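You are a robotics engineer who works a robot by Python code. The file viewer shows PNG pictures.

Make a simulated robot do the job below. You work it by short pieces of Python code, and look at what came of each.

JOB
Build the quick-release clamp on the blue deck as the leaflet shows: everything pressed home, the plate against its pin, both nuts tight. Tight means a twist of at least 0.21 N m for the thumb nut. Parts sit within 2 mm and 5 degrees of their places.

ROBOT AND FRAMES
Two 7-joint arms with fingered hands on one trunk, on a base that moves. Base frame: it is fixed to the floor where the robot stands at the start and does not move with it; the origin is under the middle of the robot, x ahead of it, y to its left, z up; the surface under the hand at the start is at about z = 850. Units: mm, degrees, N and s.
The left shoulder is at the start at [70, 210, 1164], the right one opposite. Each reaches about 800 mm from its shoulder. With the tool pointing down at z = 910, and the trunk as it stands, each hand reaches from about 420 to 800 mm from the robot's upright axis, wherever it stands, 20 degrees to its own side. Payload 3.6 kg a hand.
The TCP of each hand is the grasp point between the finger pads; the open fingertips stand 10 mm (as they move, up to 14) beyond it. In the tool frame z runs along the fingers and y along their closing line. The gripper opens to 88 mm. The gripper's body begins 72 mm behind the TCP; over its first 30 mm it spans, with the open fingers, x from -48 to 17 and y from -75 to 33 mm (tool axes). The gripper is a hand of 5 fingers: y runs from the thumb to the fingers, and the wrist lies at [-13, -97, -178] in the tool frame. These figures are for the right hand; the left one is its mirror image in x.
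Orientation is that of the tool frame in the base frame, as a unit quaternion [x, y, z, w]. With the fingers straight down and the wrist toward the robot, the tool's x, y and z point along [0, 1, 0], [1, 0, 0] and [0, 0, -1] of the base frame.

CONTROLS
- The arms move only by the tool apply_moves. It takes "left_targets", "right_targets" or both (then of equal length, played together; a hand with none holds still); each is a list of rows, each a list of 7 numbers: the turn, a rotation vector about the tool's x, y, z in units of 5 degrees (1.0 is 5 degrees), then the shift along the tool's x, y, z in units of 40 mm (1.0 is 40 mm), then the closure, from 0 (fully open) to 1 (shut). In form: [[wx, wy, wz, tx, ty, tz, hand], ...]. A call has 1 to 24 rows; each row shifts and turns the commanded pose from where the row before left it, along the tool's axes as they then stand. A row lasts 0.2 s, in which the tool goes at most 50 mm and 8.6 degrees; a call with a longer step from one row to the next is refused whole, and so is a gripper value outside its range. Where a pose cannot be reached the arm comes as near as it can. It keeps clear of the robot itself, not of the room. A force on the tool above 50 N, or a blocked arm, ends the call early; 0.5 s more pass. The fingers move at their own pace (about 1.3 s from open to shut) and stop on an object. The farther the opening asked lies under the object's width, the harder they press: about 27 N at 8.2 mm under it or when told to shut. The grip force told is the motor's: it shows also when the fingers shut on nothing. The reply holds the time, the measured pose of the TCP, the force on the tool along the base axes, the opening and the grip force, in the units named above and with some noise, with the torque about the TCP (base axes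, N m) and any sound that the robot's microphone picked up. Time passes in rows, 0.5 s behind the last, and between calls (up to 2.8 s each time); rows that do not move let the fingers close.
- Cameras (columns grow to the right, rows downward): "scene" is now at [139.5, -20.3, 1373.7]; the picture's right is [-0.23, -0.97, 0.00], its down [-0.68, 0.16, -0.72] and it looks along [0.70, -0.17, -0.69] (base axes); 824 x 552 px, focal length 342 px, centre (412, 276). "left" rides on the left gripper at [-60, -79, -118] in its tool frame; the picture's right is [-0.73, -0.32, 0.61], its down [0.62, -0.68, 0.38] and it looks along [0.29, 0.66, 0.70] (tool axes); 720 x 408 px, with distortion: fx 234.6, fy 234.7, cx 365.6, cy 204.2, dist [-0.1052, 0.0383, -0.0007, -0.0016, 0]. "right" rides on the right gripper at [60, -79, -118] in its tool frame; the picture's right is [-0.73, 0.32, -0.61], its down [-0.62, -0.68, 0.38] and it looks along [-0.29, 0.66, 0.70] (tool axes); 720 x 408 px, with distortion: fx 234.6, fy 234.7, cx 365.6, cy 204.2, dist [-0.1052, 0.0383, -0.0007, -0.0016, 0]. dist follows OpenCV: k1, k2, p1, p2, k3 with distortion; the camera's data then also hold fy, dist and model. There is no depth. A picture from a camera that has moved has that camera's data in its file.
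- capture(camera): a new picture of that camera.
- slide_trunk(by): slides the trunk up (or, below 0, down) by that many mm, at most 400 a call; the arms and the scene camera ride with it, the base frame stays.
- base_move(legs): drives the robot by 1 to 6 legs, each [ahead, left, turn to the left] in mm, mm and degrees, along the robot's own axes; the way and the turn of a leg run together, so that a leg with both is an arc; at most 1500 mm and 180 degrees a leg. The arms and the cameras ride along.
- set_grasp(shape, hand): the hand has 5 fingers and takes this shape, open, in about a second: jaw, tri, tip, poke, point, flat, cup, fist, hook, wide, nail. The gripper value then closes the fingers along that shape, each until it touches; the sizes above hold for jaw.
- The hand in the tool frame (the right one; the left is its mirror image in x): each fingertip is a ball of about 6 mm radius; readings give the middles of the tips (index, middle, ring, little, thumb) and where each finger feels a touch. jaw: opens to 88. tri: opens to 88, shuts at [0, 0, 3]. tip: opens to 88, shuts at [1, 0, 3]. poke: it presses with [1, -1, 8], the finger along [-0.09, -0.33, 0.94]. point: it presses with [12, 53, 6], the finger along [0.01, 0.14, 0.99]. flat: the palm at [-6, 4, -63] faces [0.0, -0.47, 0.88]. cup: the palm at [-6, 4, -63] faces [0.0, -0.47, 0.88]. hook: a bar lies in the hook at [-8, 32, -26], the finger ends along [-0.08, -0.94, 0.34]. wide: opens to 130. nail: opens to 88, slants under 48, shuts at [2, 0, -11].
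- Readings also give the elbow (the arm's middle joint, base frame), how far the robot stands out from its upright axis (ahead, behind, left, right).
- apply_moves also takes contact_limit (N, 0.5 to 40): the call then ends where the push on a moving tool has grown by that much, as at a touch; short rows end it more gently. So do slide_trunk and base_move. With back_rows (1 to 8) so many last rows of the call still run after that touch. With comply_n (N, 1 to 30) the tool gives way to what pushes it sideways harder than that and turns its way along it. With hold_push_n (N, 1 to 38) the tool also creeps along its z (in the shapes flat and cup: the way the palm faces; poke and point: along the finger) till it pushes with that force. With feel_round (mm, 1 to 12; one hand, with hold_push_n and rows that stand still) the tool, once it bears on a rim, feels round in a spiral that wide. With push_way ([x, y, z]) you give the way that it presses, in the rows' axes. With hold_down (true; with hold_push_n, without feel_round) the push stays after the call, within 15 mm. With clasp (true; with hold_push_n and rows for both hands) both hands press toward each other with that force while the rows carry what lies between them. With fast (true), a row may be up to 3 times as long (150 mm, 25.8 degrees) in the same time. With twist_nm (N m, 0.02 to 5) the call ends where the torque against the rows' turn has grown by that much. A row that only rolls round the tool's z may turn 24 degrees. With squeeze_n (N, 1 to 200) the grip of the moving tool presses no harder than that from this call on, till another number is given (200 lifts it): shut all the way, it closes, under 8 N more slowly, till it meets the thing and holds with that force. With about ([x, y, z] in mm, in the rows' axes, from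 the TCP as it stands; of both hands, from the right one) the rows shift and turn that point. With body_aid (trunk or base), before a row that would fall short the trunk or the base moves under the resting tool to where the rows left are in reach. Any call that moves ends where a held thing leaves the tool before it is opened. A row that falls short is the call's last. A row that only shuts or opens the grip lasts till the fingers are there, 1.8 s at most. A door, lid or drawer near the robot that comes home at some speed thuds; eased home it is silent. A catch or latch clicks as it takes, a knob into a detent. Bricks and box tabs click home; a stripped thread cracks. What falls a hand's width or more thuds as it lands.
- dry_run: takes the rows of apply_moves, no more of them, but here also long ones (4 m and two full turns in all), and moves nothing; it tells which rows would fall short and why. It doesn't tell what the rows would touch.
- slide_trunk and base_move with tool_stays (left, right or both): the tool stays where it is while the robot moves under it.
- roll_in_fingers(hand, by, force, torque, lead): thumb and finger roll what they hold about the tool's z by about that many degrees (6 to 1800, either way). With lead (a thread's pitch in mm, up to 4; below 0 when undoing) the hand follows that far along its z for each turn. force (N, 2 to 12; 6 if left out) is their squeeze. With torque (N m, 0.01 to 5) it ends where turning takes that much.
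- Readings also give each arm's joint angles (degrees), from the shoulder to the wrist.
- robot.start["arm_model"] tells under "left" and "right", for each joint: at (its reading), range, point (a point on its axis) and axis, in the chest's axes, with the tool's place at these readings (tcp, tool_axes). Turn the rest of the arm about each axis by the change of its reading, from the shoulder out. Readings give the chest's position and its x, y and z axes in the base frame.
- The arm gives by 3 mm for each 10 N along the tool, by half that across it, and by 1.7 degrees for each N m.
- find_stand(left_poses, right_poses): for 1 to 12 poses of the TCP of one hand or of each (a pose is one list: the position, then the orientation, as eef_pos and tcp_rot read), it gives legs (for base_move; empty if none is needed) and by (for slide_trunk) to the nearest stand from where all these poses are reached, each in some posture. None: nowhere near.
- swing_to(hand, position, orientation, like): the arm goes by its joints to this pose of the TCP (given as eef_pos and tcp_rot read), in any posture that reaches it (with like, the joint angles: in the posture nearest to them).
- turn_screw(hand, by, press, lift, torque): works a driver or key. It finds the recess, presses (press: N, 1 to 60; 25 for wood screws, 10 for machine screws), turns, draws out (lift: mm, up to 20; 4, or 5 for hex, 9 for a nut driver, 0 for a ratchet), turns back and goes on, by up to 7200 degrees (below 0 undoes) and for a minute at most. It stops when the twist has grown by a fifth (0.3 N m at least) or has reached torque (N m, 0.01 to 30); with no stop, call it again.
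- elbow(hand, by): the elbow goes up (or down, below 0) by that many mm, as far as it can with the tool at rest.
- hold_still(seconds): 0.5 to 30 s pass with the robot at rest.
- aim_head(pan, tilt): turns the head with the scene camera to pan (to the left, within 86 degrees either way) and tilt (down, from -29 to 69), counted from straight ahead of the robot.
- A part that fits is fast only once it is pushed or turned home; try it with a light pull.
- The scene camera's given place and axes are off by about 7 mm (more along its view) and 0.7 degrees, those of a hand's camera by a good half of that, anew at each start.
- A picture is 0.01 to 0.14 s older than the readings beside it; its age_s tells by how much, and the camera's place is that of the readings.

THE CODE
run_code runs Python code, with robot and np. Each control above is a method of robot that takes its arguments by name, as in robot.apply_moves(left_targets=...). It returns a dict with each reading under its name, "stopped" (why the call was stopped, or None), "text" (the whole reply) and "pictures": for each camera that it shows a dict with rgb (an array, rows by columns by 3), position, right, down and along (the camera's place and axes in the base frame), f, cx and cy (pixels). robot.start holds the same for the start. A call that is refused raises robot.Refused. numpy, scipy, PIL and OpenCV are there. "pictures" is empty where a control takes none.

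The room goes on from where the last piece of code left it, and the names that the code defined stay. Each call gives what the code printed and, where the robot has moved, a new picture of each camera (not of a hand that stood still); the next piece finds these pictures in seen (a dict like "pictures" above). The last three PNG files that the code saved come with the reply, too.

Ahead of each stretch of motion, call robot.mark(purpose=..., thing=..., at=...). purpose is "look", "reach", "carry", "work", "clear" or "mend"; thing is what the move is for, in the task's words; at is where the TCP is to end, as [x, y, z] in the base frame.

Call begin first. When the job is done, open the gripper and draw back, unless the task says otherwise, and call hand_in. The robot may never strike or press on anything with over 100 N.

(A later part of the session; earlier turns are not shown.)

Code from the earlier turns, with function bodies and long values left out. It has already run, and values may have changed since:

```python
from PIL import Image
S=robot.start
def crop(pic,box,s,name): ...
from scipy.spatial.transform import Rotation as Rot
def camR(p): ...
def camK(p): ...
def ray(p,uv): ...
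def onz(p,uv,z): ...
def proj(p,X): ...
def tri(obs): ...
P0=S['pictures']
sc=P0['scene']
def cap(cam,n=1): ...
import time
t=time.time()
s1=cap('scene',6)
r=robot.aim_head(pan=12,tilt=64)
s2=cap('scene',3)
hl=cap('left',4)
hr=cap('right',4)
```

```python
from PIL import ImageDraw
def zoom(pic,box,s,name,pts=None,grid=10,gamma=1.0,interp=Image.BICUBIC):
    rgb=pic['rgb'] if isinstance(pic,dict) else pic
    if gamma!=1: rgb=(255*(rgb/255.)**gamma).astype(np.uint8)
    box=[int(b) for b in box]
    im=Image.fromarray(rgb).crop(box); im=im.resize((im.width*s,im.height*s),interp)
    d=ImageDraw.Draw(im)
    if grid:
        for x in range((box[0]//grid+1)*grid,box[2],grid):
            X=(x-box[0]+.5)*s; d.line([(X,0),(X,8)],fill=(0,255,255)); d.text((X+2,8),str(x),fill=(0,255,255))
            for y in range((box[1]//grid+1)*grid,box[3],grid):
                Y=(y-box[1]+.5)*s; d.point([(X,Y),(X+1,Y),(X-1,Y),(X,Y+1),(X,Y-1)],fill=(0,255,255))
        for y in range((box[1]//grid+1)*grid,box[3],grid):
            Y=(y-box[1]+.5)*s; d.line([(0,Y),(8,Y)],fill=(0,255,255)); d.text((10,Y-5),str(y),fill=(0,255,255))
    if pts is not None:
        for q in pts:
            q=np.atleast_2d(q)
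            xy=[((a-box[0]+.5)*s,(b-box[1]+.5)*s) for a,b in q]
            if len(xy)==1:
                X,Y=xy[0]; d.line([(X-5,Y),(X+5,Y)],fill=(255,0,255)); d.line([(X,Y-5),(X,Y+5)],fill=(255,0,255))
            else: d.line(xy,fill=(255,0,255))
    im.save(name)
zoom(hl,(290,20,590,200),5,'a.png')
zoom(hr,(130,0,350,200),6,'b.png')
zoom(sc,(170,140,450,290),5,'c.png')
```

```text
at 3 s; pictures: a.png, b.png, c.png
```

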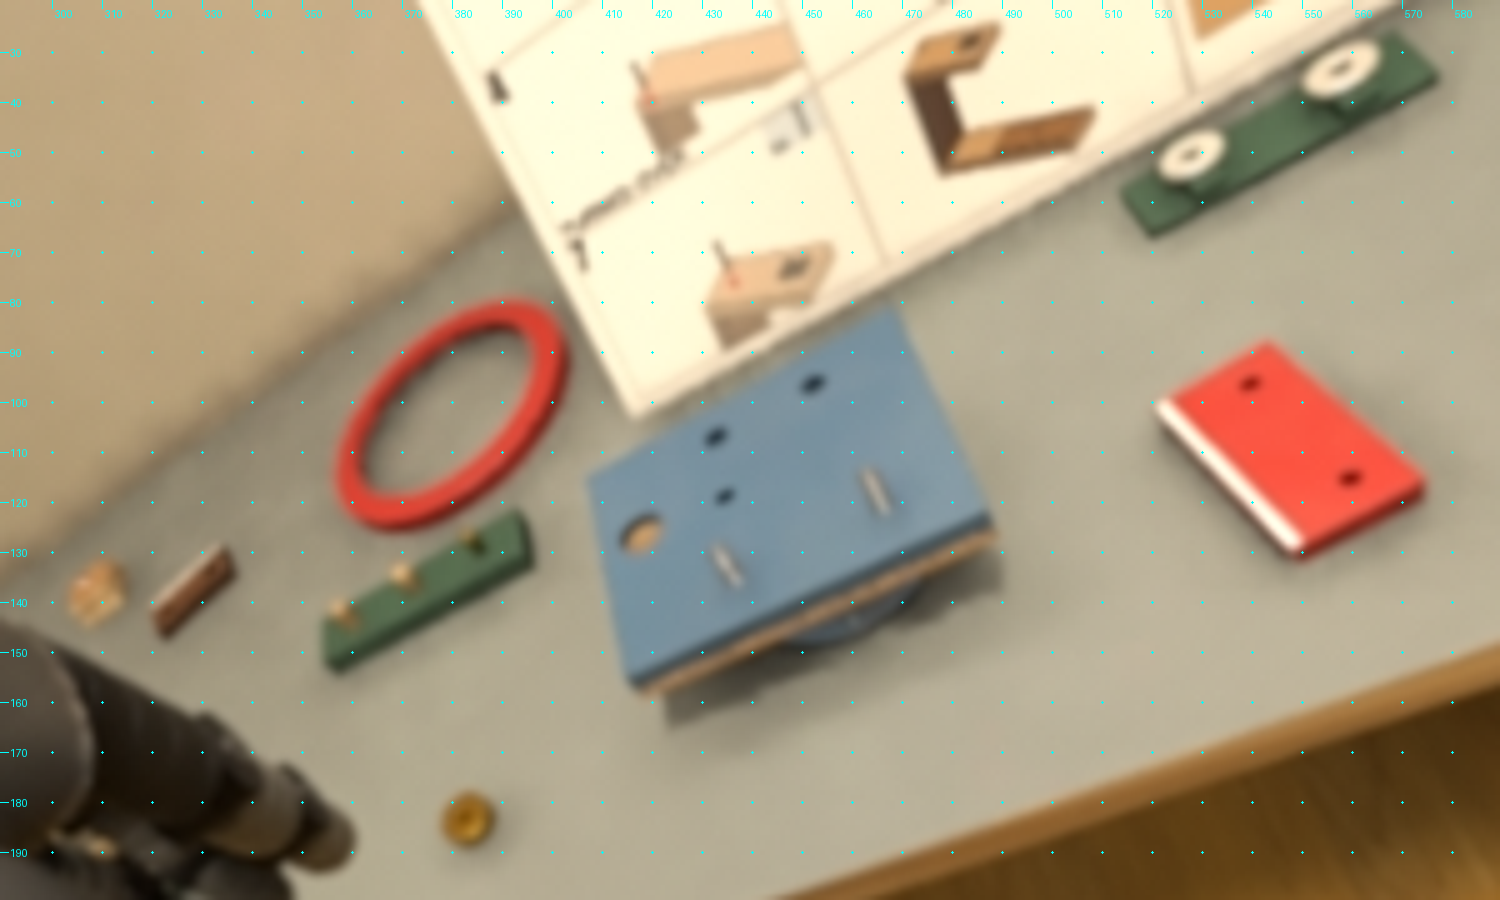

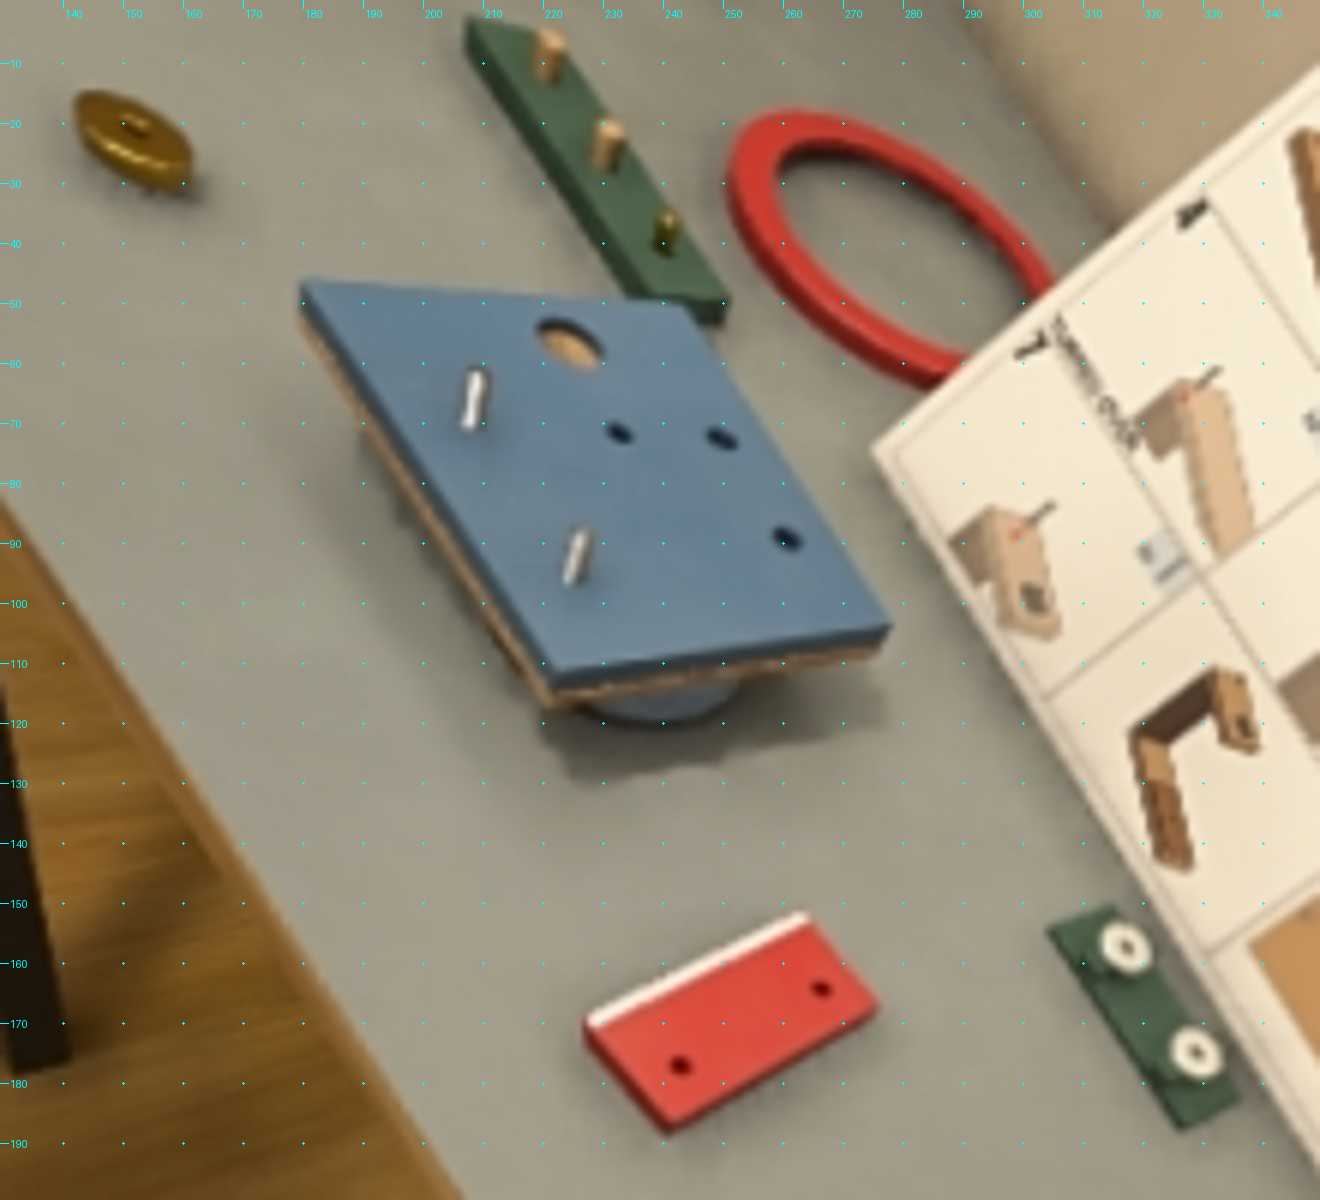

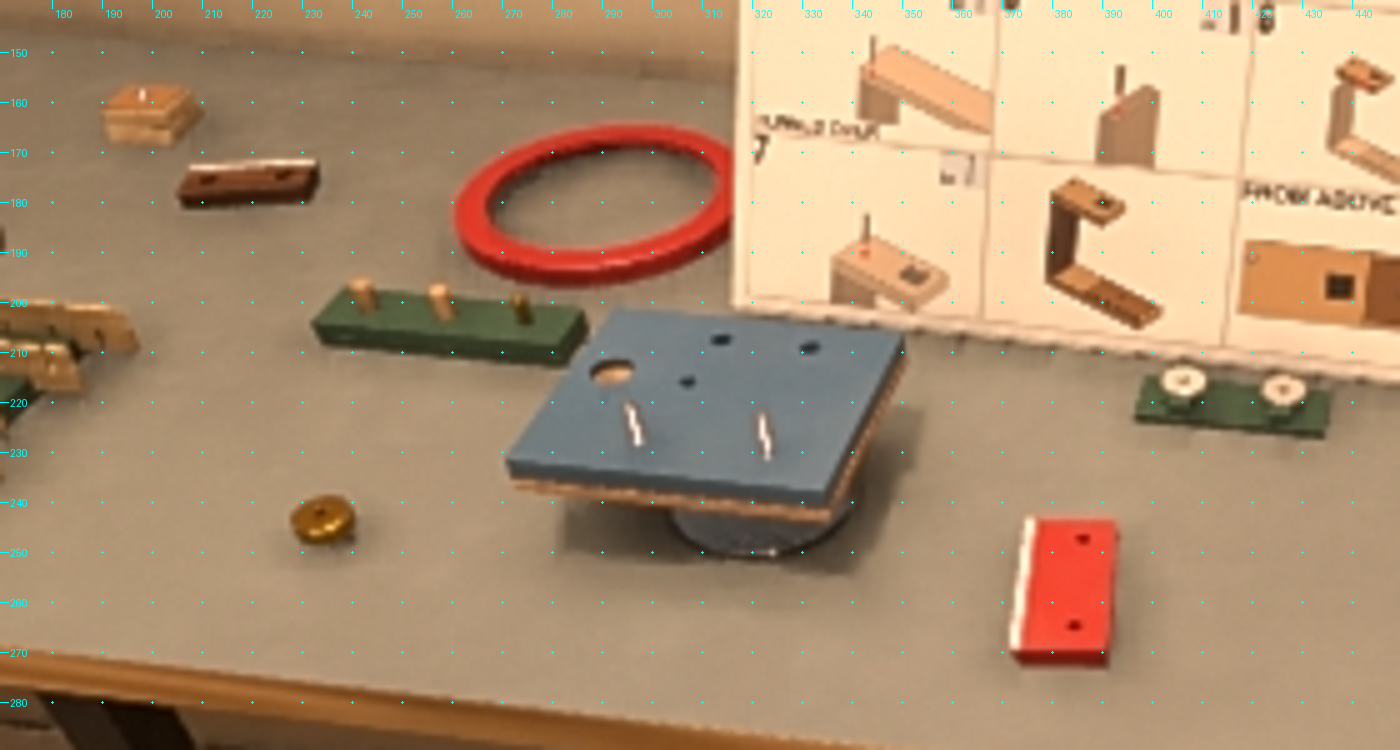

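```python
from scipy.optimize import least_squares
CAL={c:np.zeros(6) for c in ('scene','left','right')}
def cor(p,cam,c=None):
    c=CAL[cam] if c is None else c
    R=camR(p); q=dict(p)
    q['position']=np.array(p['position'],float)+R.T@c[3:]
    R2=Rot.from_rotvec(np.radians(c[:3])).as_matrix().T@R
    q['right'],q['down'],q['along']=R2
    return q
PICS={'hl0':(hl,'left'),'hr0':(hr,'right'),'sc0':(sc,'scene')}
OBS={'hl0':dict(FL=(414.6,155.0),FR=(487.4,121.3),BR=(467.6,79.6),BL=(406.4,115.4),h1=(432.6,106.9),h2=(452.1,96.2),hp=(434.4,118.7),pk=(418,126.3),s1=(433.2,129.6),s2=(463.3,113.6),rA=(539.4,96.2),rB=(559.6,115.2),w1=(527.6,50.4),w2=(557.8,33.2),n1=(382.8,182.6),d1=(357.2,141.4),d2=(369.6,134.2),pin=(383.4,127),pl=(309,135.5),leafc=(416.4,103)),
'hr0':dict(FL=(179.5,46.0),FR=(222.3,111.0),BR=(278,103.4),BL=(242.5,49.8),h1=(249.8,72.5),h2=(260.7,89.3),hp=(232.8,71.6),pk=(224.6,56.6),s1=(209.2,61.2),s2=(226.7,88),rA=(266.4,164.2),rB=(242.9,176.9),w1=(317.1,157.3),w2=(328.9,174.8),n1=(152,20.4),d1=(221.3,5.8),d2=(231.4,20.6),pin=(241,35.4),lv=(337.4,330.2),leafc=(274.6,74.5)),
'sc0':dict(FL=(270.6,231),FR=(334.8,237.8),BR=(350.4,206.4),BL=(292.5,201.2),h1=(313.8,207.4),h2=(331.4,209),hp=(307,215.9),pk=(292,213.8),s1=(295.4,220.2),s2=(322,222.4),rA=(386.2,247.3),rB=(384.4,264.6),w1=(406.4,215.7),w2=(426.4,217.4),n1=(233.6,242.1),d1=(241.6,196.2),d2=(257,197.4),pin=(273.2,199.2),pl=(198,158),lv=(546.5,287.5),leafc=(316,200.5))}
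def BA0():
    names=sorted({n for o in OBS.values() for n in o})
    X0=[tri([(PICS[k][0],o[n]) for k,o in OBS.items() if n in o])[0] for n in names]
    cams=['scene','left','right']
    def res(x):
        C={c:x[6*i:6*i+6] for i,c in enumerate(cams)}; X=dict(zip(names,x[18:].reshape(-1,3))); r=[]
        for k,o in OBS.items():
            p=cor(PICS[k][0],PICS[k][1],C[PICS[k][1]])
            r+=list(((proj(p,[X[n] for n in o])-np.array(list(o.values())))/0.35).ravel())
        r+=list(C['scene']/[.5,.5,.5,5,5,8])+list(C['left']/[.3,.3,.3,2.5,2.5,4])+list(C['right']/[.3,.3,.3,2.5,2.5,4])
        zs=np.array([X[n][2] for n in ['FL','FR','BR','BL','h1','h2','hp','pk']]); r+=list((zs-zs.mean())/.5)
        return np.array(r)
    s=least_squares(res,np.r_[np.zeros(18),np.ravel(X0)],loss='soft_l1')
    return {c:s.x[6*i:6*i+6] for i,c in enumerate(cams)},dict(zip(names,s.x[18:].reshape(-1,3))),s
C,X,s=BA0(); print(C,np.sqrt(np.mean(s.fun**2)))
for n in X: print(n,X[n])
CAL.update(C)
e=X['FR']-X['FL']; print(np.linalg.norm(e),np.degrees(np.arctan2(e[1],e[0]))+90, np.linalg.norm(X['BR']-X['FR']))
```

```text
{'scene': array([-0.62, -0.35, -0.19, -6.82, -0.32,  1.97]), 'left': array([-0.24, -0.12,  0.  ,  0.98,  0.58,  2.46]), 'right': array([-0.09,  0.28,  0.11,  1.68,  0.19, -2.89])} 0.4988363636226242
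BL [908.73 109.02 920.08]
BR [855.54 -25.78 920.03]
FL [795.58 152.72 920.03]
FR [741.62  18.76 919.91]
d1 [1022.12  250.59  885.88]
d2 [1006.15  209.67  885.84]
h1 [868.9   58.66 920.09]
h2 [852.38  17.93 920.09]
hp [836.98  74.75 920.04]
leafc [997.53  61.13 860.31]
lv [ 551.54 -389.21  864.81]
n1 [847.45 253.54 868.  ]
pin [987.99 167.78 885.48]
pk [853.89 108.51 920.01]
pl [1183.92  372.37  929.82]
rA [752.5  -91.61 864.03]
rB [694.7  -77.95 863.92]
s1 [794.63  95.48 940.5 ]
s2 [772.76  39.8  941.04]
w1 [ 859.13 -162.25  868.96]
w2 [ 839.42 -209.9   869.36]
144.41910482565825 -21.939573410177573 122.32068155567504
at 3 s; pictures: none, as the robot has not moved
```

```python
TH=np.radians(-21.9); DC=np.mean([X[k] for k in ['FL','FR','BL','BR']],0)
def Rz(d): return Rot.from_euler('z',d,degrees=True).as_matrix()
def toD(P): return Rz(21.9)@(np.array(P,float)-[DC[0],DC[1],0])
def frD(P): return Rz(-21.9)@np.array(P,float)+[DC[0],DC[1],0]
for n in X: print(n,toD(X[n]))
scc=cor(sc,'scene'); s1c=cor(s1,'scene'); hlc=cor(hl,'left'); s2c=cor(s2,'scene')
print('plate',toD(onz(scc,(199,160),870)),toD(onz(hlc,(309,137),870)))
print('brown',[toD(onz(scc,uv,862)) for uv in [(211,175.5),(226,174.4),(207,173),(233,172)]])
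print('nut2',toD(onz(s1c,(29,284),866)))
print('edge',toD(onz(scc,(200,272),850)),toD(onz(scc,(340,288),850)))
print('leg',toD(onz(s2c,(366,246),0)),toD(onz(s2c,(330,90),760)),toD(onz(s2c,(330,90),800)))
print('leaflet1',toD(onz(scc,(316,200.5),850)),toD(onz(scc,(469,218),850)),tri([(scc,(319,83)),(cor(hr,'right'),(366,0))]))
print('leaflet1 TR',toD(tri([(s1c,(217,163)),(scc,(319,83))])[0]))
print('leaflet2',toD(onz(scc,(577,301),850)),toD(onz(scc,(560,243),850)))
print('slats',[toD(onz(scc,uv,850)) for uv in [(197,210),(186,219),(169,236),(144,250),(112,248)]])
print('ring',[toD(onz(scc,uv,860)) for uv in [(261,183),(290,196),(297,165)]])
print('wall',toD(onz(scc,(250,151),850)))
print('robot',toD([0,0,0]))
AM=S['arm_model']
def FK(h,q,full=False):
    m=AM[h]; R=np.eye(3); t=np.zeros(3); pts=[];axs=[]
    for i in range(7):
        a=np.array(m['axis'][i]); a=a/np.linalg.norm(a); p=np.array(m['point'][i])
        pts.append(R@p+t); axs.append(R@a)
        Ri=Rot.from_rotvec(a*np.radians(q[i]-m['at'][i])).as_matrix()
        t=t+R@(p-Ri@p); R=R@Ri
    T=np.array(m['tool_axes']).T; u,_,vt=np.linalg.svd(T); T=u@vt
    P=R@np.array(m['tcp'])+t
    return (P,R@T,np.array(pts),np.array(axs)) if full else (P,R@T)
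def IK(h,P,R,q0=None,margin=2,it=60):
    m=AM[h]; lo,hi=np.array(m['range']).T; lo=lo+margin; hi=hi-margin
    q=np.clip(np.array(m['at'] if q0 is None else q0,float),lo,hi)
    for k in range(it):
        p,r,pts,axs=FK(h,q,True)
        e=np.r_[(P-p)/200,Rot.from_matrix(R@r.T).as_rotvec()]
        if np.linalg.norm(e)<2e-3: break
        J=np.vstack([np.cross(axs,p-pts).T/200,axs.T]); W=np.ones(7)
        for _ in range(3):
            Jw=J*W; dq=np.degrees(Jw.T@np.linalg.solve(Jw@Jw.T+0.004*np.eye(6),e))
            bad=((q<=lo+1e-6)&(dq<0))|((q>=hi-1e-6)&(dq>0))
            if not bad.any(): break
            W[bad]=0
        dq*=min(1,20/(np.abs(dq).max()+1e-9)); q=np.clip(q+dq,lo,hi)
    return q,np.linalg.norm(e)
DOWN=np.array([[0,1,0],[1,0,0],[0,0,-1.]]).T
def Rd(yaw): return Rz(yaw)@DOWN
for h in ('left','right'):
    print(h,FK(h,[0]*7,True)[2], FK(h,[0]*7,True)[3])
```

```text
BL [ 60.43  73.16 920.08]
BR [ 61.37 -71.75 920.03]
FL [-60.85  71.51 920.03]
FR [-60.95 -72.91 919.91]
d1 [112.84 246.81 885.88]
d2 [113.28 202.89 885.84]
h1 [ 42.26  11.58 920.09]
h2 [ 42.13 -32.38 920.09]
hp [  6.64  14.6  920.04]
leafc [160.69  61.85 860.31]
lv [ -85.15 -522.34  864.81]
n1 [-50.32 184.4  868.  ]
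pin [112.06 157.24 885.48]
pk [  9.74  52.24 920.01]
pl [217.54 420.15 929.82]
rA [  -9.69 -171.27  864.03]
rB [ -68.41 -180.15  863.92]
s1 [-40.38  18.04 940.5 ]
s2 [-39.9  -41.78 941.04]
w1 [ 115.59 -197.03  868.96]
w2 [ 115.08 -248.6   869.36]
plate [316.69 509.74 870.  ] [312.16 502.9  870.  ]
brown [array([242.89, 426.04, 862.  ]), array([256.25, 384.66, 862.  ]), array([255.38, 447.08, 862.  ]), array([273.59, 371.47, 862.  ])]
nut2 [184.22 542.89 866.  ]
edge [-140.16  220.88  850.  ] [-139.02  -99.04  850.  ]
leg [-107.32  316.28   -0.  ] [-93.93 321.65 760.  ] [-131.31  278.85  800.  ]
leaflet1 [176.67  70.62 850.  ] [ 158.   -356.94  850.  ] (array([1159.46,    1.93, 1104.27]), [array([0.1, 0.8]), array([ 0.5, -0.6])])
leaflet1 TR [ 539.22  153.71 1046.99]
leaflet2 [ -99.38 -584.27  850.  ] [  87.49 -577.71  850.  ]
slats [array([ 81.49, 372.8 , 850.  ]), array([ 38.56, 376.25, 850.  ]), array([-33.98, 372.94, 850.  ]), array([-91.8 , 396.21, 850.  ]), array([-97.  , 476.71, 850.  ])]
ring [array([227.47, 257.21, 860.  ]), array([172.63, 143.26, 860.  ]), array([351.33, 196.55, 860.  ])]
wall [442.98 408.47 850.  ]
robot [-742.06 -366.94    0.  ]
left [[  66.8   142.4     0.3 ]
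 [  66.8   210.3     0.3 ]
 [  67.1   210.29  -91.73]
 [  96.78  210.25 -306.45]
 [  67.95  210.23 -399.73]
 [  68.49  210.18 -597.74]
 [  68.7   210.22 -652.68]] [[ 0. -1.  0.]
 [ 1.  0.  0.]
 [-0.  0.  1.]
 [ 0. -1.  0.]
 [-0.  0.  1.]
 [ 0. -1.  0.]
 [-0.  0.  1.]]
right [[  66.8  -142.3     0.3 ]
 [  66.8  -210.3     0.3 ]
 [  67.09 -210.2   -91.77]
 [  96.71 -210.14 -306.33]
 [  67.77 -210.08 -399.59]
 [  68.38 -210.06 -597.63]
 [  68.54 -210.05 -652.65]] [[ 0. -1.  0.]
 [-1.  0. -0.]
 [ 0.  0. -1.]
 [-0. -1. -0.]
 [ 0.  0. -1.]
 [ 0. -1. -0.]
 [ 0.  0. -1.]]
at 3 s; pictures: none, as the robot has not moved
```

```python
rng=np.random.default_rng(0)
def seeds(h,n):
    lo,hi=np.array(AM[h]['range']).T
    return [np.array(AM[h]['at']),np.array([50,40,-60,70,60,-20,20.])]+[lo+(hi-lo)*rng.random(7) for _ in range(n)]
def reach(h,stand,zt,P,yaw,n=5):
    a0,b0,hd=stand
    Pc=Rz(-hd)@(np.array(P,float)-[a0,b0,1164+zt]); R=Rz(-hd)@Rd(yaw)
    w=Pc+R@np.array([13 if h=='left' else -13,-97,-178]); sh=np.array([66.8,210.3 if h=='left' else -210.3,0])
    d=np.linalg.norm(w-sh)
    if d>600: return None,d
    for q0 in seeds(h,n):
        q,e=IK(h,Pc,R,q0)
        if e<3e-3: return q,d
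    return None,d
tasks=[('left','dow1',(113,247,882),-20),('left','h2',(42,-32,935),-45),('left','brownpick',(250,405,860),-72.5),('left','brownplace',(42,-10,930),90),
('left','brownpick2',(250,405,860),107.5),('left','brownplace2',(42,-10,930),-90),('left','plate',(313,505,868),0),('left','plateplace',(7,-70,940),0),('left','nut2',(184,543,865),10),('left','nut1',(-50,184,865),-45),('left','s2',(-40,-42,950),-60),
('right','red',(-39,-175,860),98.6),('right','redplace',(-32,-11,930),0),('right','w2',(115,-249,868),0),('right','s1',(-40,18,945),30),('right','lv',(-85,-522,860),-30),('right','pk',(10,52,930),30)]
for stand in [(-410,100,0),(-410,180,0),(-410,250,0),(-430,250,-20),(-440,330,-30)]:
  for zt in (0,120):
    out=[]
    for h,n,P,y in tasks:
        q,d=reach(h,stand,zt,P,y,3); out.append(f"{n}:{'ok' if q is not None else 'NO'}{d:.0f}")
    print(stand,zt,' '.join(out))
```

```text
(-410, 100, 0) 0 dow1:ok384 h2:ok423 brownpick:NO620 brownplace:NO562 brownpick2:NO623 brownplace2:ok460 plate:NO608 plateplace:ok448 nut2:ok501 nut1:ok268 s2:ok375 red:ok389 redplace:NO238 w2:ok409 s1:NO239 lv:ok429 pk:ok299
(-410, 100, 0) 120 dow1:ok432 h2:ok453 brownpick:NO655 brownplace:NO586 brownpick2:NO658 brownplace2:ok489 plate:NO642 plateplace:ok476 nut2:ok543 nut1:ok339 s2:ok404 red:ok442 redplace:ok290 w2:ok458 s1:ok286 lv:ok478 pk:ok343
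(-410, 180, 0) 0 dow1:ok396 h2:ok477 brownpick:NO600 brownplace:NO624 brownpick2:NO628 brownplace2:ok504 plate:ok586 plateplace:NO516 nut2:ok470 nut1:ok293 s2:ok435 red:ok428 redplace:NO221 w2:ok445 s1:NO230 lv:ok501 pk:ok282
(-410, 180, 0) 120 dow1:ok443 h2:ok504 brownpick:NO637 brownplace:NO646 brownpick2:NO663 brownplace2:ok531 plate:NO621 plateplace:NO540 nut2:ok514 nut1:ok360 s2:ok460 red:ok477 redplace:ok277 w2:ok491 s1:ok277 lv:ok543 pk:ok328
(-410, 250, 0) 0 dow1:ok419 h2:ok530 brownpick:ok591 brownplace:NO681 brownpick2:NO641 brownplace2:ok549 plate:ok574 plateplace:NO578 nut2:ok453 nut1:ok330 s2:ok492 red:ok470 redplace:NO230 w2:ok485 s1:NO243 lv:ok565 pk:ok285
(-410, 250, 0) 120 dow1:ok464 h2:ok554 brownpick:NO628 brownplace:NO701 brownpick2:NO675 brownplace2:ok573 plate:NO610 plateplace:NO599 nut2:ok499 nut1:ok390 s2:ok514 red:ok515 redplace:ok284 w2:ok527 s1:ok289 lv:NO603 pk:ok331
(-430, 250, -20) 0 dow1:ok363 h2:ok473 brownpick:ok549 brownplace:NO625 brownpick2:ok588 brownplace2:ok490 plate:ok533 plateplace:ok526 nut2:ok416 nut1:ok275 s2:ok436 red:ok536 redplace:ok320 w2:ok555 s1:ok332 lv:ok592 pk:ok378
(-430, 250, -20) 120 dow1:ok414 h2:ok500 brownpick:ok588 brownplace:NO647 brownpick2:NO624 brownplace2:ok517 plate:ok572 plateplace:ok549 nut2:ok465 nut1:ok345 s2:ok462 red:ok577 redplace:ok361 w2:ok592 s1:ok367 lv:NO628 pk:ok413
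(-440, 330, -30) 0 dow1:ok371 h2:ok507 brownpick:ok526 brownplace:NO663 brownpick2:NO584 brownplace2:ok517 plate:ok508 plateplace:ok569 nut2:ok388 nut1:ok300 s2:ok476 red:NO624 redplace:ok388 w2:NO641 s1:ok404 lv:NO687 pk:ok441
(-440, 330, -30) 120 dow1:ok421 h2:ok533 brownpick:ok567 brownplace:NO684 brownpick2:NO621 brownplace2:ok543 plate:ok549 plateplace:NO591 nut2:ok440 nut1:ok365 s2:ok499 red:NO659 redplace:ok423 w2:NO674 s1:ok433 lv:NO719 pk:ok471
at 3 s; pictures: none, as the robot has not moved
```

```python
def margin(h,q):
    lo,hi=np.array(AM[h]['range']).T; return np.min(np.minimum(q-lo,hi-q))
def best(h,stand,zt,P,yaw):
    for mg in (20,10,2):
        a0,b0,hd=stand
        Pc=Rz(-hd)@(np.array(P,float)-[a0,b0,1164+zt]); R=Rz(-hd)@Rd(yaw)
        w=Pc+R@np.array([13 if h=='left' else -13,-97,-178]); sh=np.array([66.8,210.3 if h=='left' else -210.3,0])
        d=np.linalg.norm(w-sh)
        if d>600: return -1,d
        for q0 in seeds(h,1):
            q,e=IK(h,Pc,R,q0,margin=mg,it=40)
            if e<3e-3: return mg,d
    return -1,d
tasks=[('left','dow1',(113,247,882),-10),('left','h2',(42,-32,935),-35),('left','bpick',(250,405,860),-72.5),('left','bplace',(42,-10,930),90),
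('left','bpick2',(250,405,860),107.5),('left','bplace2',(42,-10,930),-90),('left','plate',(313,505,868),0),('left','plate30',(313,505,868),30),('left','plpl',(7,-70,940),0),('left','nut2',(184,543,865),30),('left','nut1',(-50,184,865),-30),('left','s2',(-40,-42,950),-60),('left','s1',(-40,18,950),-60),
('right','red',(-39,-175,860),98.6),('right','redpl',(-32,-11,930),0),('right','w2',(115,-249,868),0),('right','s1',(-40,18,945),30),('right','lv',(-85,-522,860),-30),('right','pk',(10,52,930),30)]
for stand in [(-400,30,-15),(-420,30,-25),(-420,0,-30),(-420,60,-20),(-440,40,-30)]:
  leg=Rz(-stand[2])@np.array([-100-stand[0],316-stand[1],0])
  for zt in (0,80):
    out=[]
    for h,n,P,y in tasks:
        m,d=best(h,stand,zt,P,y); out.append(f"{n}:{m}/{d:.0f}")
    print(stand,zt,'leg',leg[:2].round(),' '.join(out))
```

```text
(-400, 30, -15) 0 leg [216. 354.] dow1:10/324 h2:10/314 bpick:-1/602 bplace:2/451 bpick2:20/570 bplace2:20/364 plate:20/594 plate30:20/575 plpl:10/336 nut2:20/489 nut1:-1/197 s2:2/266 s1:-1/233 red:20/406 redpl:10/314 w2:20/431 s1:10/313 lv:20/385 pk:20/375
(-400, 30, -15) 80 leg [216. 354.] dow1:20/358 h2:20/336 bpick:-1/623 bplace:-1/468 bpick2:10/593 bplace2:20/385 plate:-1/614 plate30:20/597 plpl:10/356 nut2:20/515 nut1:2/254 s2:10/288 s1:2/258 red:20/438 redpl:10/338 w2:20/459 s1:20/333 lv:20/418 pk:20/395
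(-420, 30, -25) 0 leg [169. 394.] dow1:10/320 h2:10/292 bpick:-1/604 bplace:-1/427 bpick2:-1/564 bplace2:20/347 plate:20/597 plate30:20/577 plpl:10/311 nut2:20/495 nut1:-1/194 s2:-1/244 s1:-1/214 red:20/462 redpl:10/364 w2:20/487 s1:20/364 lv:20/422 pk:20/425
(-420, 30, -25) 80 leg [169. 394.] dow1:20/354 h2:10/316 bpick:-1/626 bplace:-1/445 bpick2:10/587 bplace2:20/368 plate:-1/618 plate30:20/598 plpl:2/333 nut2:20/521 nut1:2/252 s2:2/267 s1:-1/241 red:20/489 redpl:10/384 w2:20/512 s1:20/382 lv:20/452 pk:20/443
(-420, 0, -30) 0 leg [119. 434.] dow1:10/322 h2:2/259 bpick:-1/617 bplace:-1/388 bpick2:20/562 bplace2:10/323 plate:-1/612 plate30:20/588 plpl:2/269 nut2:20/515 nut1:-1/201 s2:-1/209 s1:-1/188 red:20/476 redpl:10/393 w2:20/502 s1:10/393 lv:20/417 pk:10/454
(-420, 0, -30) 80 leg [119. 434.] dow1:20/356 h2:2/286 bpick:-1/638 bplace:2/407 bpick2:10/585 bplace2:20/346 plate:-1/632 plate30:-1/609 plpl:2/293 nut2:20/539 nut1:2/257 s2:-1/236 s1:-1/218 red:20/503 redpl:10/412 w2:20/526 s1:10/409 lv:20/447 pk:10/471
(-420, 60, -20) 0 leg [213. 350.] dow1:10/325 h2:10/329 bpick:2/597 bplace:-1/468 bpick2:2/571 bplace2:20/375 plate:20/588 plate30:20/571 plpl:10/354 nut2:20/481 nut1:-1/199 s2:2/282 s1:-1/246 red:20/449 redpl:20/334 w2:20/473 s1:20/336 lv:20/431 pk:20/397
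(-420, 60, -20) 80 leg [213. 350.] dow1:20/359 h2:20/350 bpick:-1/618 bplace:-1/484 bpick2:10/594 bplace2:20/395 plate:-1/609 plate30:20/593 plpl:10/373 nut2:20/507 nut1:2/256 s2:10/302 s1:2/270 red:20/478 redpl:10/357 w2:20/499 s1:20/355 lv:20/460 pk:20/415
(-440, 40, -30) 0 leg [156. 409.] dow1:10/326 h2:10/296 bpick:-1/612 bplace:-1/429 bpick2:-1/571 bplace2:20/352 plate:-1/604 plate30:20/584 plpl:10/312 nut2:20/502 nut1:-1/200 s2:-1/247 s1:-1/218 red:20/501 redpl:10/393 w2:20/526 s1:20/395 lv:20/457 pk:10/456
(-440, 40, -30) 80 leg [156. 409.] dow1:20/360 h2:10/319 bpick:-1/633 bplace:-1/447 bpick2:10/594 bplace2:20/373 plate:-1/625 plate30:-1/605 plpl:2/334 nut2:20/527 nut1:2/256 s2:2/270 s1:-1/245 red:20/527 redpl:10/412 w2:20/550 s1:20/411 lv:20/485 pk:10/472
at 3 s; pictures: none, as the robot has not moved
```

```python
def show(r,h=None):
    ks=['stopped','time_s']
    for s_ in ([h] if h else ['left','right']):
        ks+=[f'{s_}_{k}' for k in ['eef_pos','force','torque','finger_gap','grasp_force','joint angles']]
    known={'stopped','text','pictures','time_s','trunk travel left (down, up)','robot x, y, heading','stands out','chest position','chest axes','head pan, tilt'}
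    for k in ks: print(k,r.get(k))
    for k in r:
        if k not in known and not any(k==f'{s_}_{x}' for s_ in ('left','right') for x in ['eef_pos','tcp_rot','force','torque','finger_gap','grasp_force','shape','fingertips','joint angles','elbow']): print(k,r[k])
def leg_to(r,xy,hd):
    x,y,h=r['robot x, y, heading']; D=Rz(-h)[:2,:2]@(np.array(xy[:2])-[x,y]); t=np.radians(hd-h)
    M=np.eye(2) if abs(t)<1e-4 else np.array([[np.sin(t),-(1-np.cos(t))],[1-np.cos(t),np.sin(t)]])/t
    v=np.linalg.solve(M,D); return [float(v[0]),float(v[1]),float(hd-h)]
L=leg_to(r,frD([-410,50,0]),-36.9); print(L,frD([-410,50,0]))
robot.mark(purpose="reach",thing="dowels",at=[1022,250,900])
robot.aim_head(pan=18,tilt=50)
r=robot.base_move(legs=[L]); print(r['text'])
```

```text
[362.4240086810475, 405.0070065585981, -36.699999999999996] [463.61 263.     0.  ]
time_s: 7.4
left_eef_pos: [1012.1, 124.6, 1154.6]
left_tcp_rot: [0.891, 0.453, 0.0, -0.002]
left_force: [0.0, 0.8, -1.1]
left_torque: [0.01, 0.01, -0.02]
left_finger_gap: 87.6
left_grasp_force: 0.1
left_shape: jaw
left_fingertips: [[-3.9, 49.0, 1.5], [9.0, 50.4, 2.4], [22.8, 49.9, 0.0], [36.0, 48.6, -15.9], [-0.1, -50.7, 0.0]]
left_joint angles: [119.1, 53.5, -94.8, 108.2, 82.0, -81.0, 55.6]
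left_elbow: [925.6, 475.7, 1259.8]
right_eef_pos: [763.3, -213.0, 1167.2]
right_tcp_rot: [0.892, 0.452, -0.001, -0.001]
right_force: [-0.7, -0.1, -0.1]
right_torque: [0.02, 0.0, -0.02]
right_finger_gap: 87.7
right_grasp_force: 0.0
right_shape: jaw
right_fingertips: [[5.0, 48.7, 1.7], [-8.7, 50.3, 3.0], [-23.4, 50.2, 0.0], [-35.5, 48.2, -15.6], [0.1, -49.8, 1.6]]
right_joint angles: [122.0, 53.8, -96.3, 107.1, 84.0, -81.0, 54.0]
right_elbow: [397.6, -232.4, 1270.1]
trunk travel left (down, up): [-700.0, 240.0]
robot x, y, heading: [464.0, 272.6, -36.3]
stands out: [594.0, 267.0, 507.0, 508.0]
chest position: [464.3, 268.9, 1163.6]
chest axes: [[0.8071, -0.5904, -0.0033], [0.5904, 0.8071, -0.0003], [0.0028, -0.0017, 1.0]]
head pan, tilt: [18.0, 50.0]
at 7 s; pictures: scene, right, left
```

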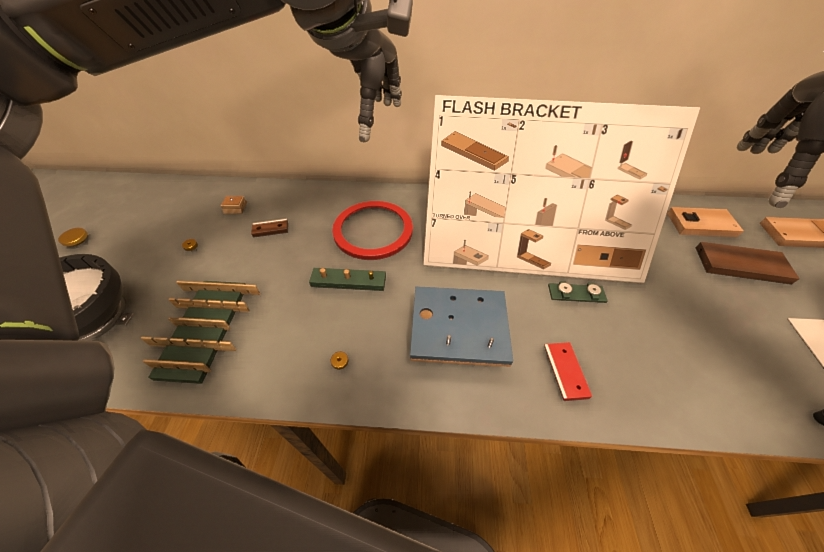

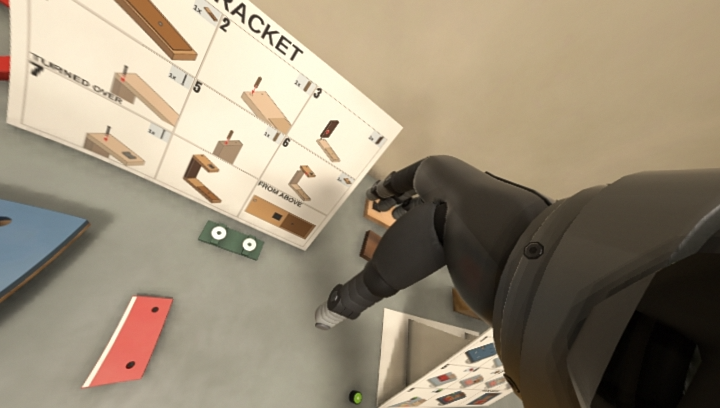

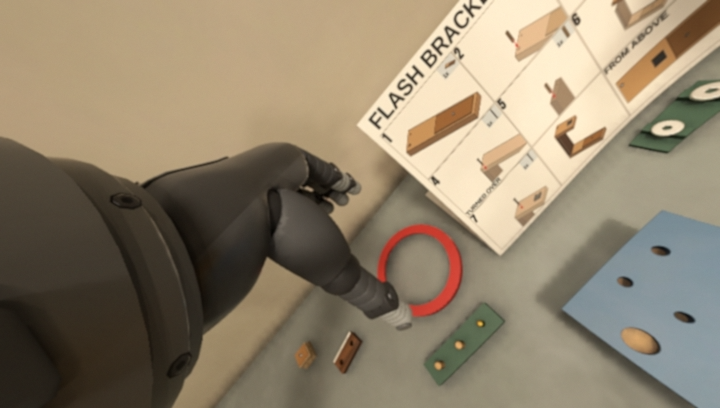

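```python
s3=cap('scene',6); hl1=cap('left',5); hr1=cap('right',5)
zoom(s3,(295,255,525,380),7,'a.png',pts=list(proj(cor(s3,'scene'),list(X.values()))))
zoom(s3,(170,185,300,260),11,'b.png')
zoom(s3,(530,270,630,410),8,'c.png',pts=list(proj(cor(s3,'scene'),list(X.values()))))
```

```text
at 7 s; pictures: a.png, b.png, c.png
```

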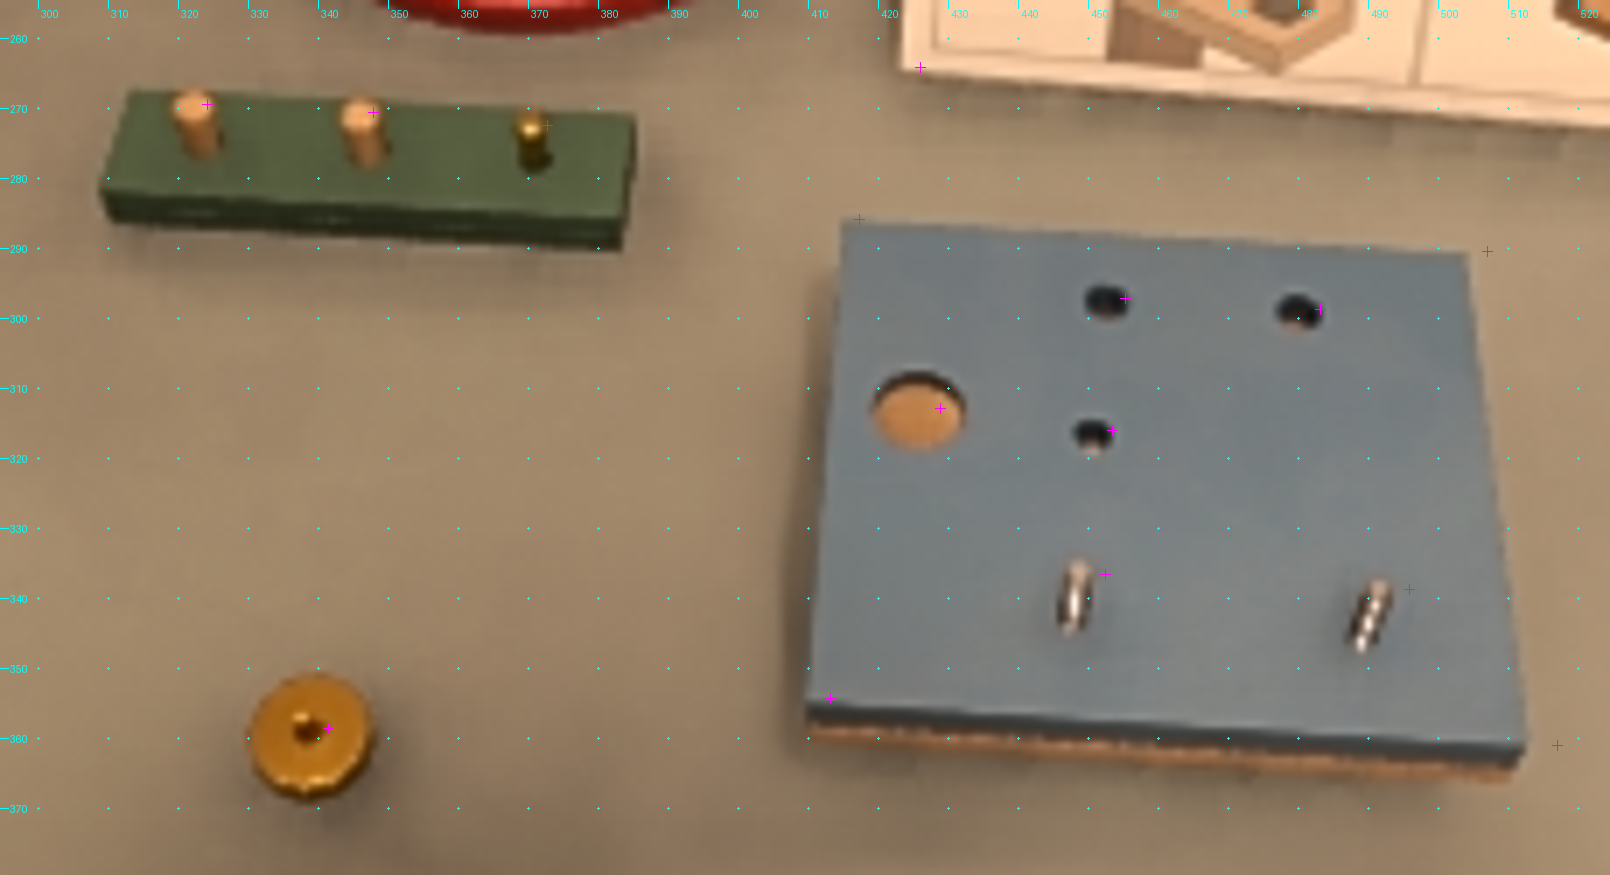

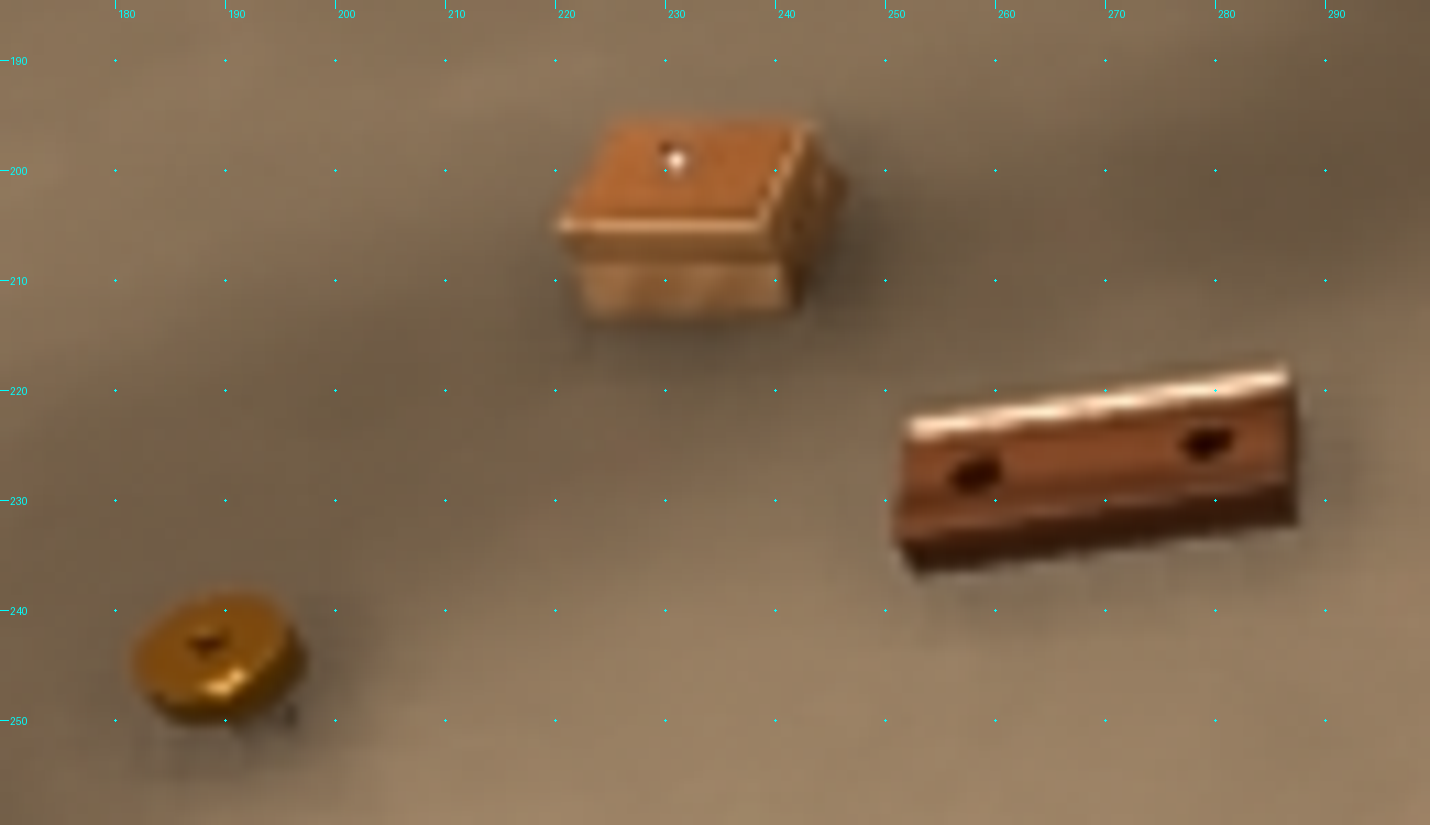

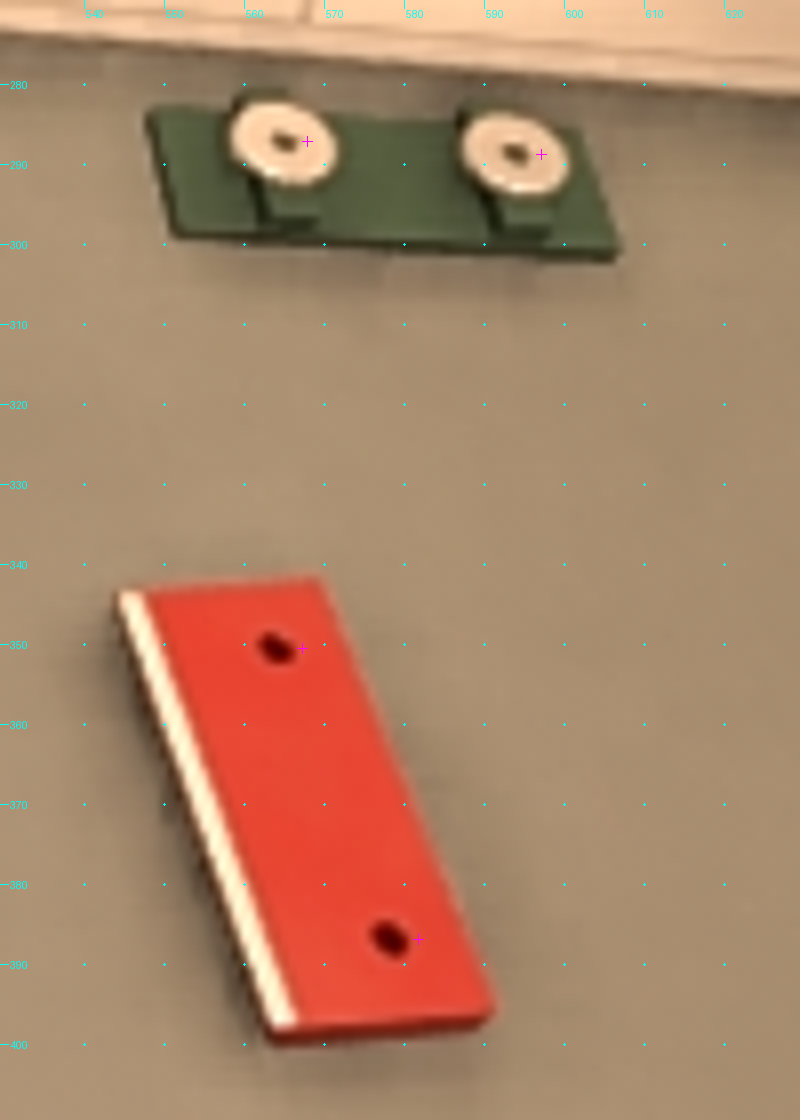

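```python
zoom(hl1,(280,290,520,400),6,'a.png',pts=list(proj(cor(hl1,'left'),list(X.values()))))
zoom(hl1,(550,70,720,408),4,'b.png',pts=list(proj(cor(hl1,'left'),list(X.values()))))
zoom(hr1,(0,190,380,408),4,'c.png',pts=list(proj(cor(hr1,'right'),list(X.values()))))
```

```text
at 7 s; pictures: a.png, b.png, c.png
```

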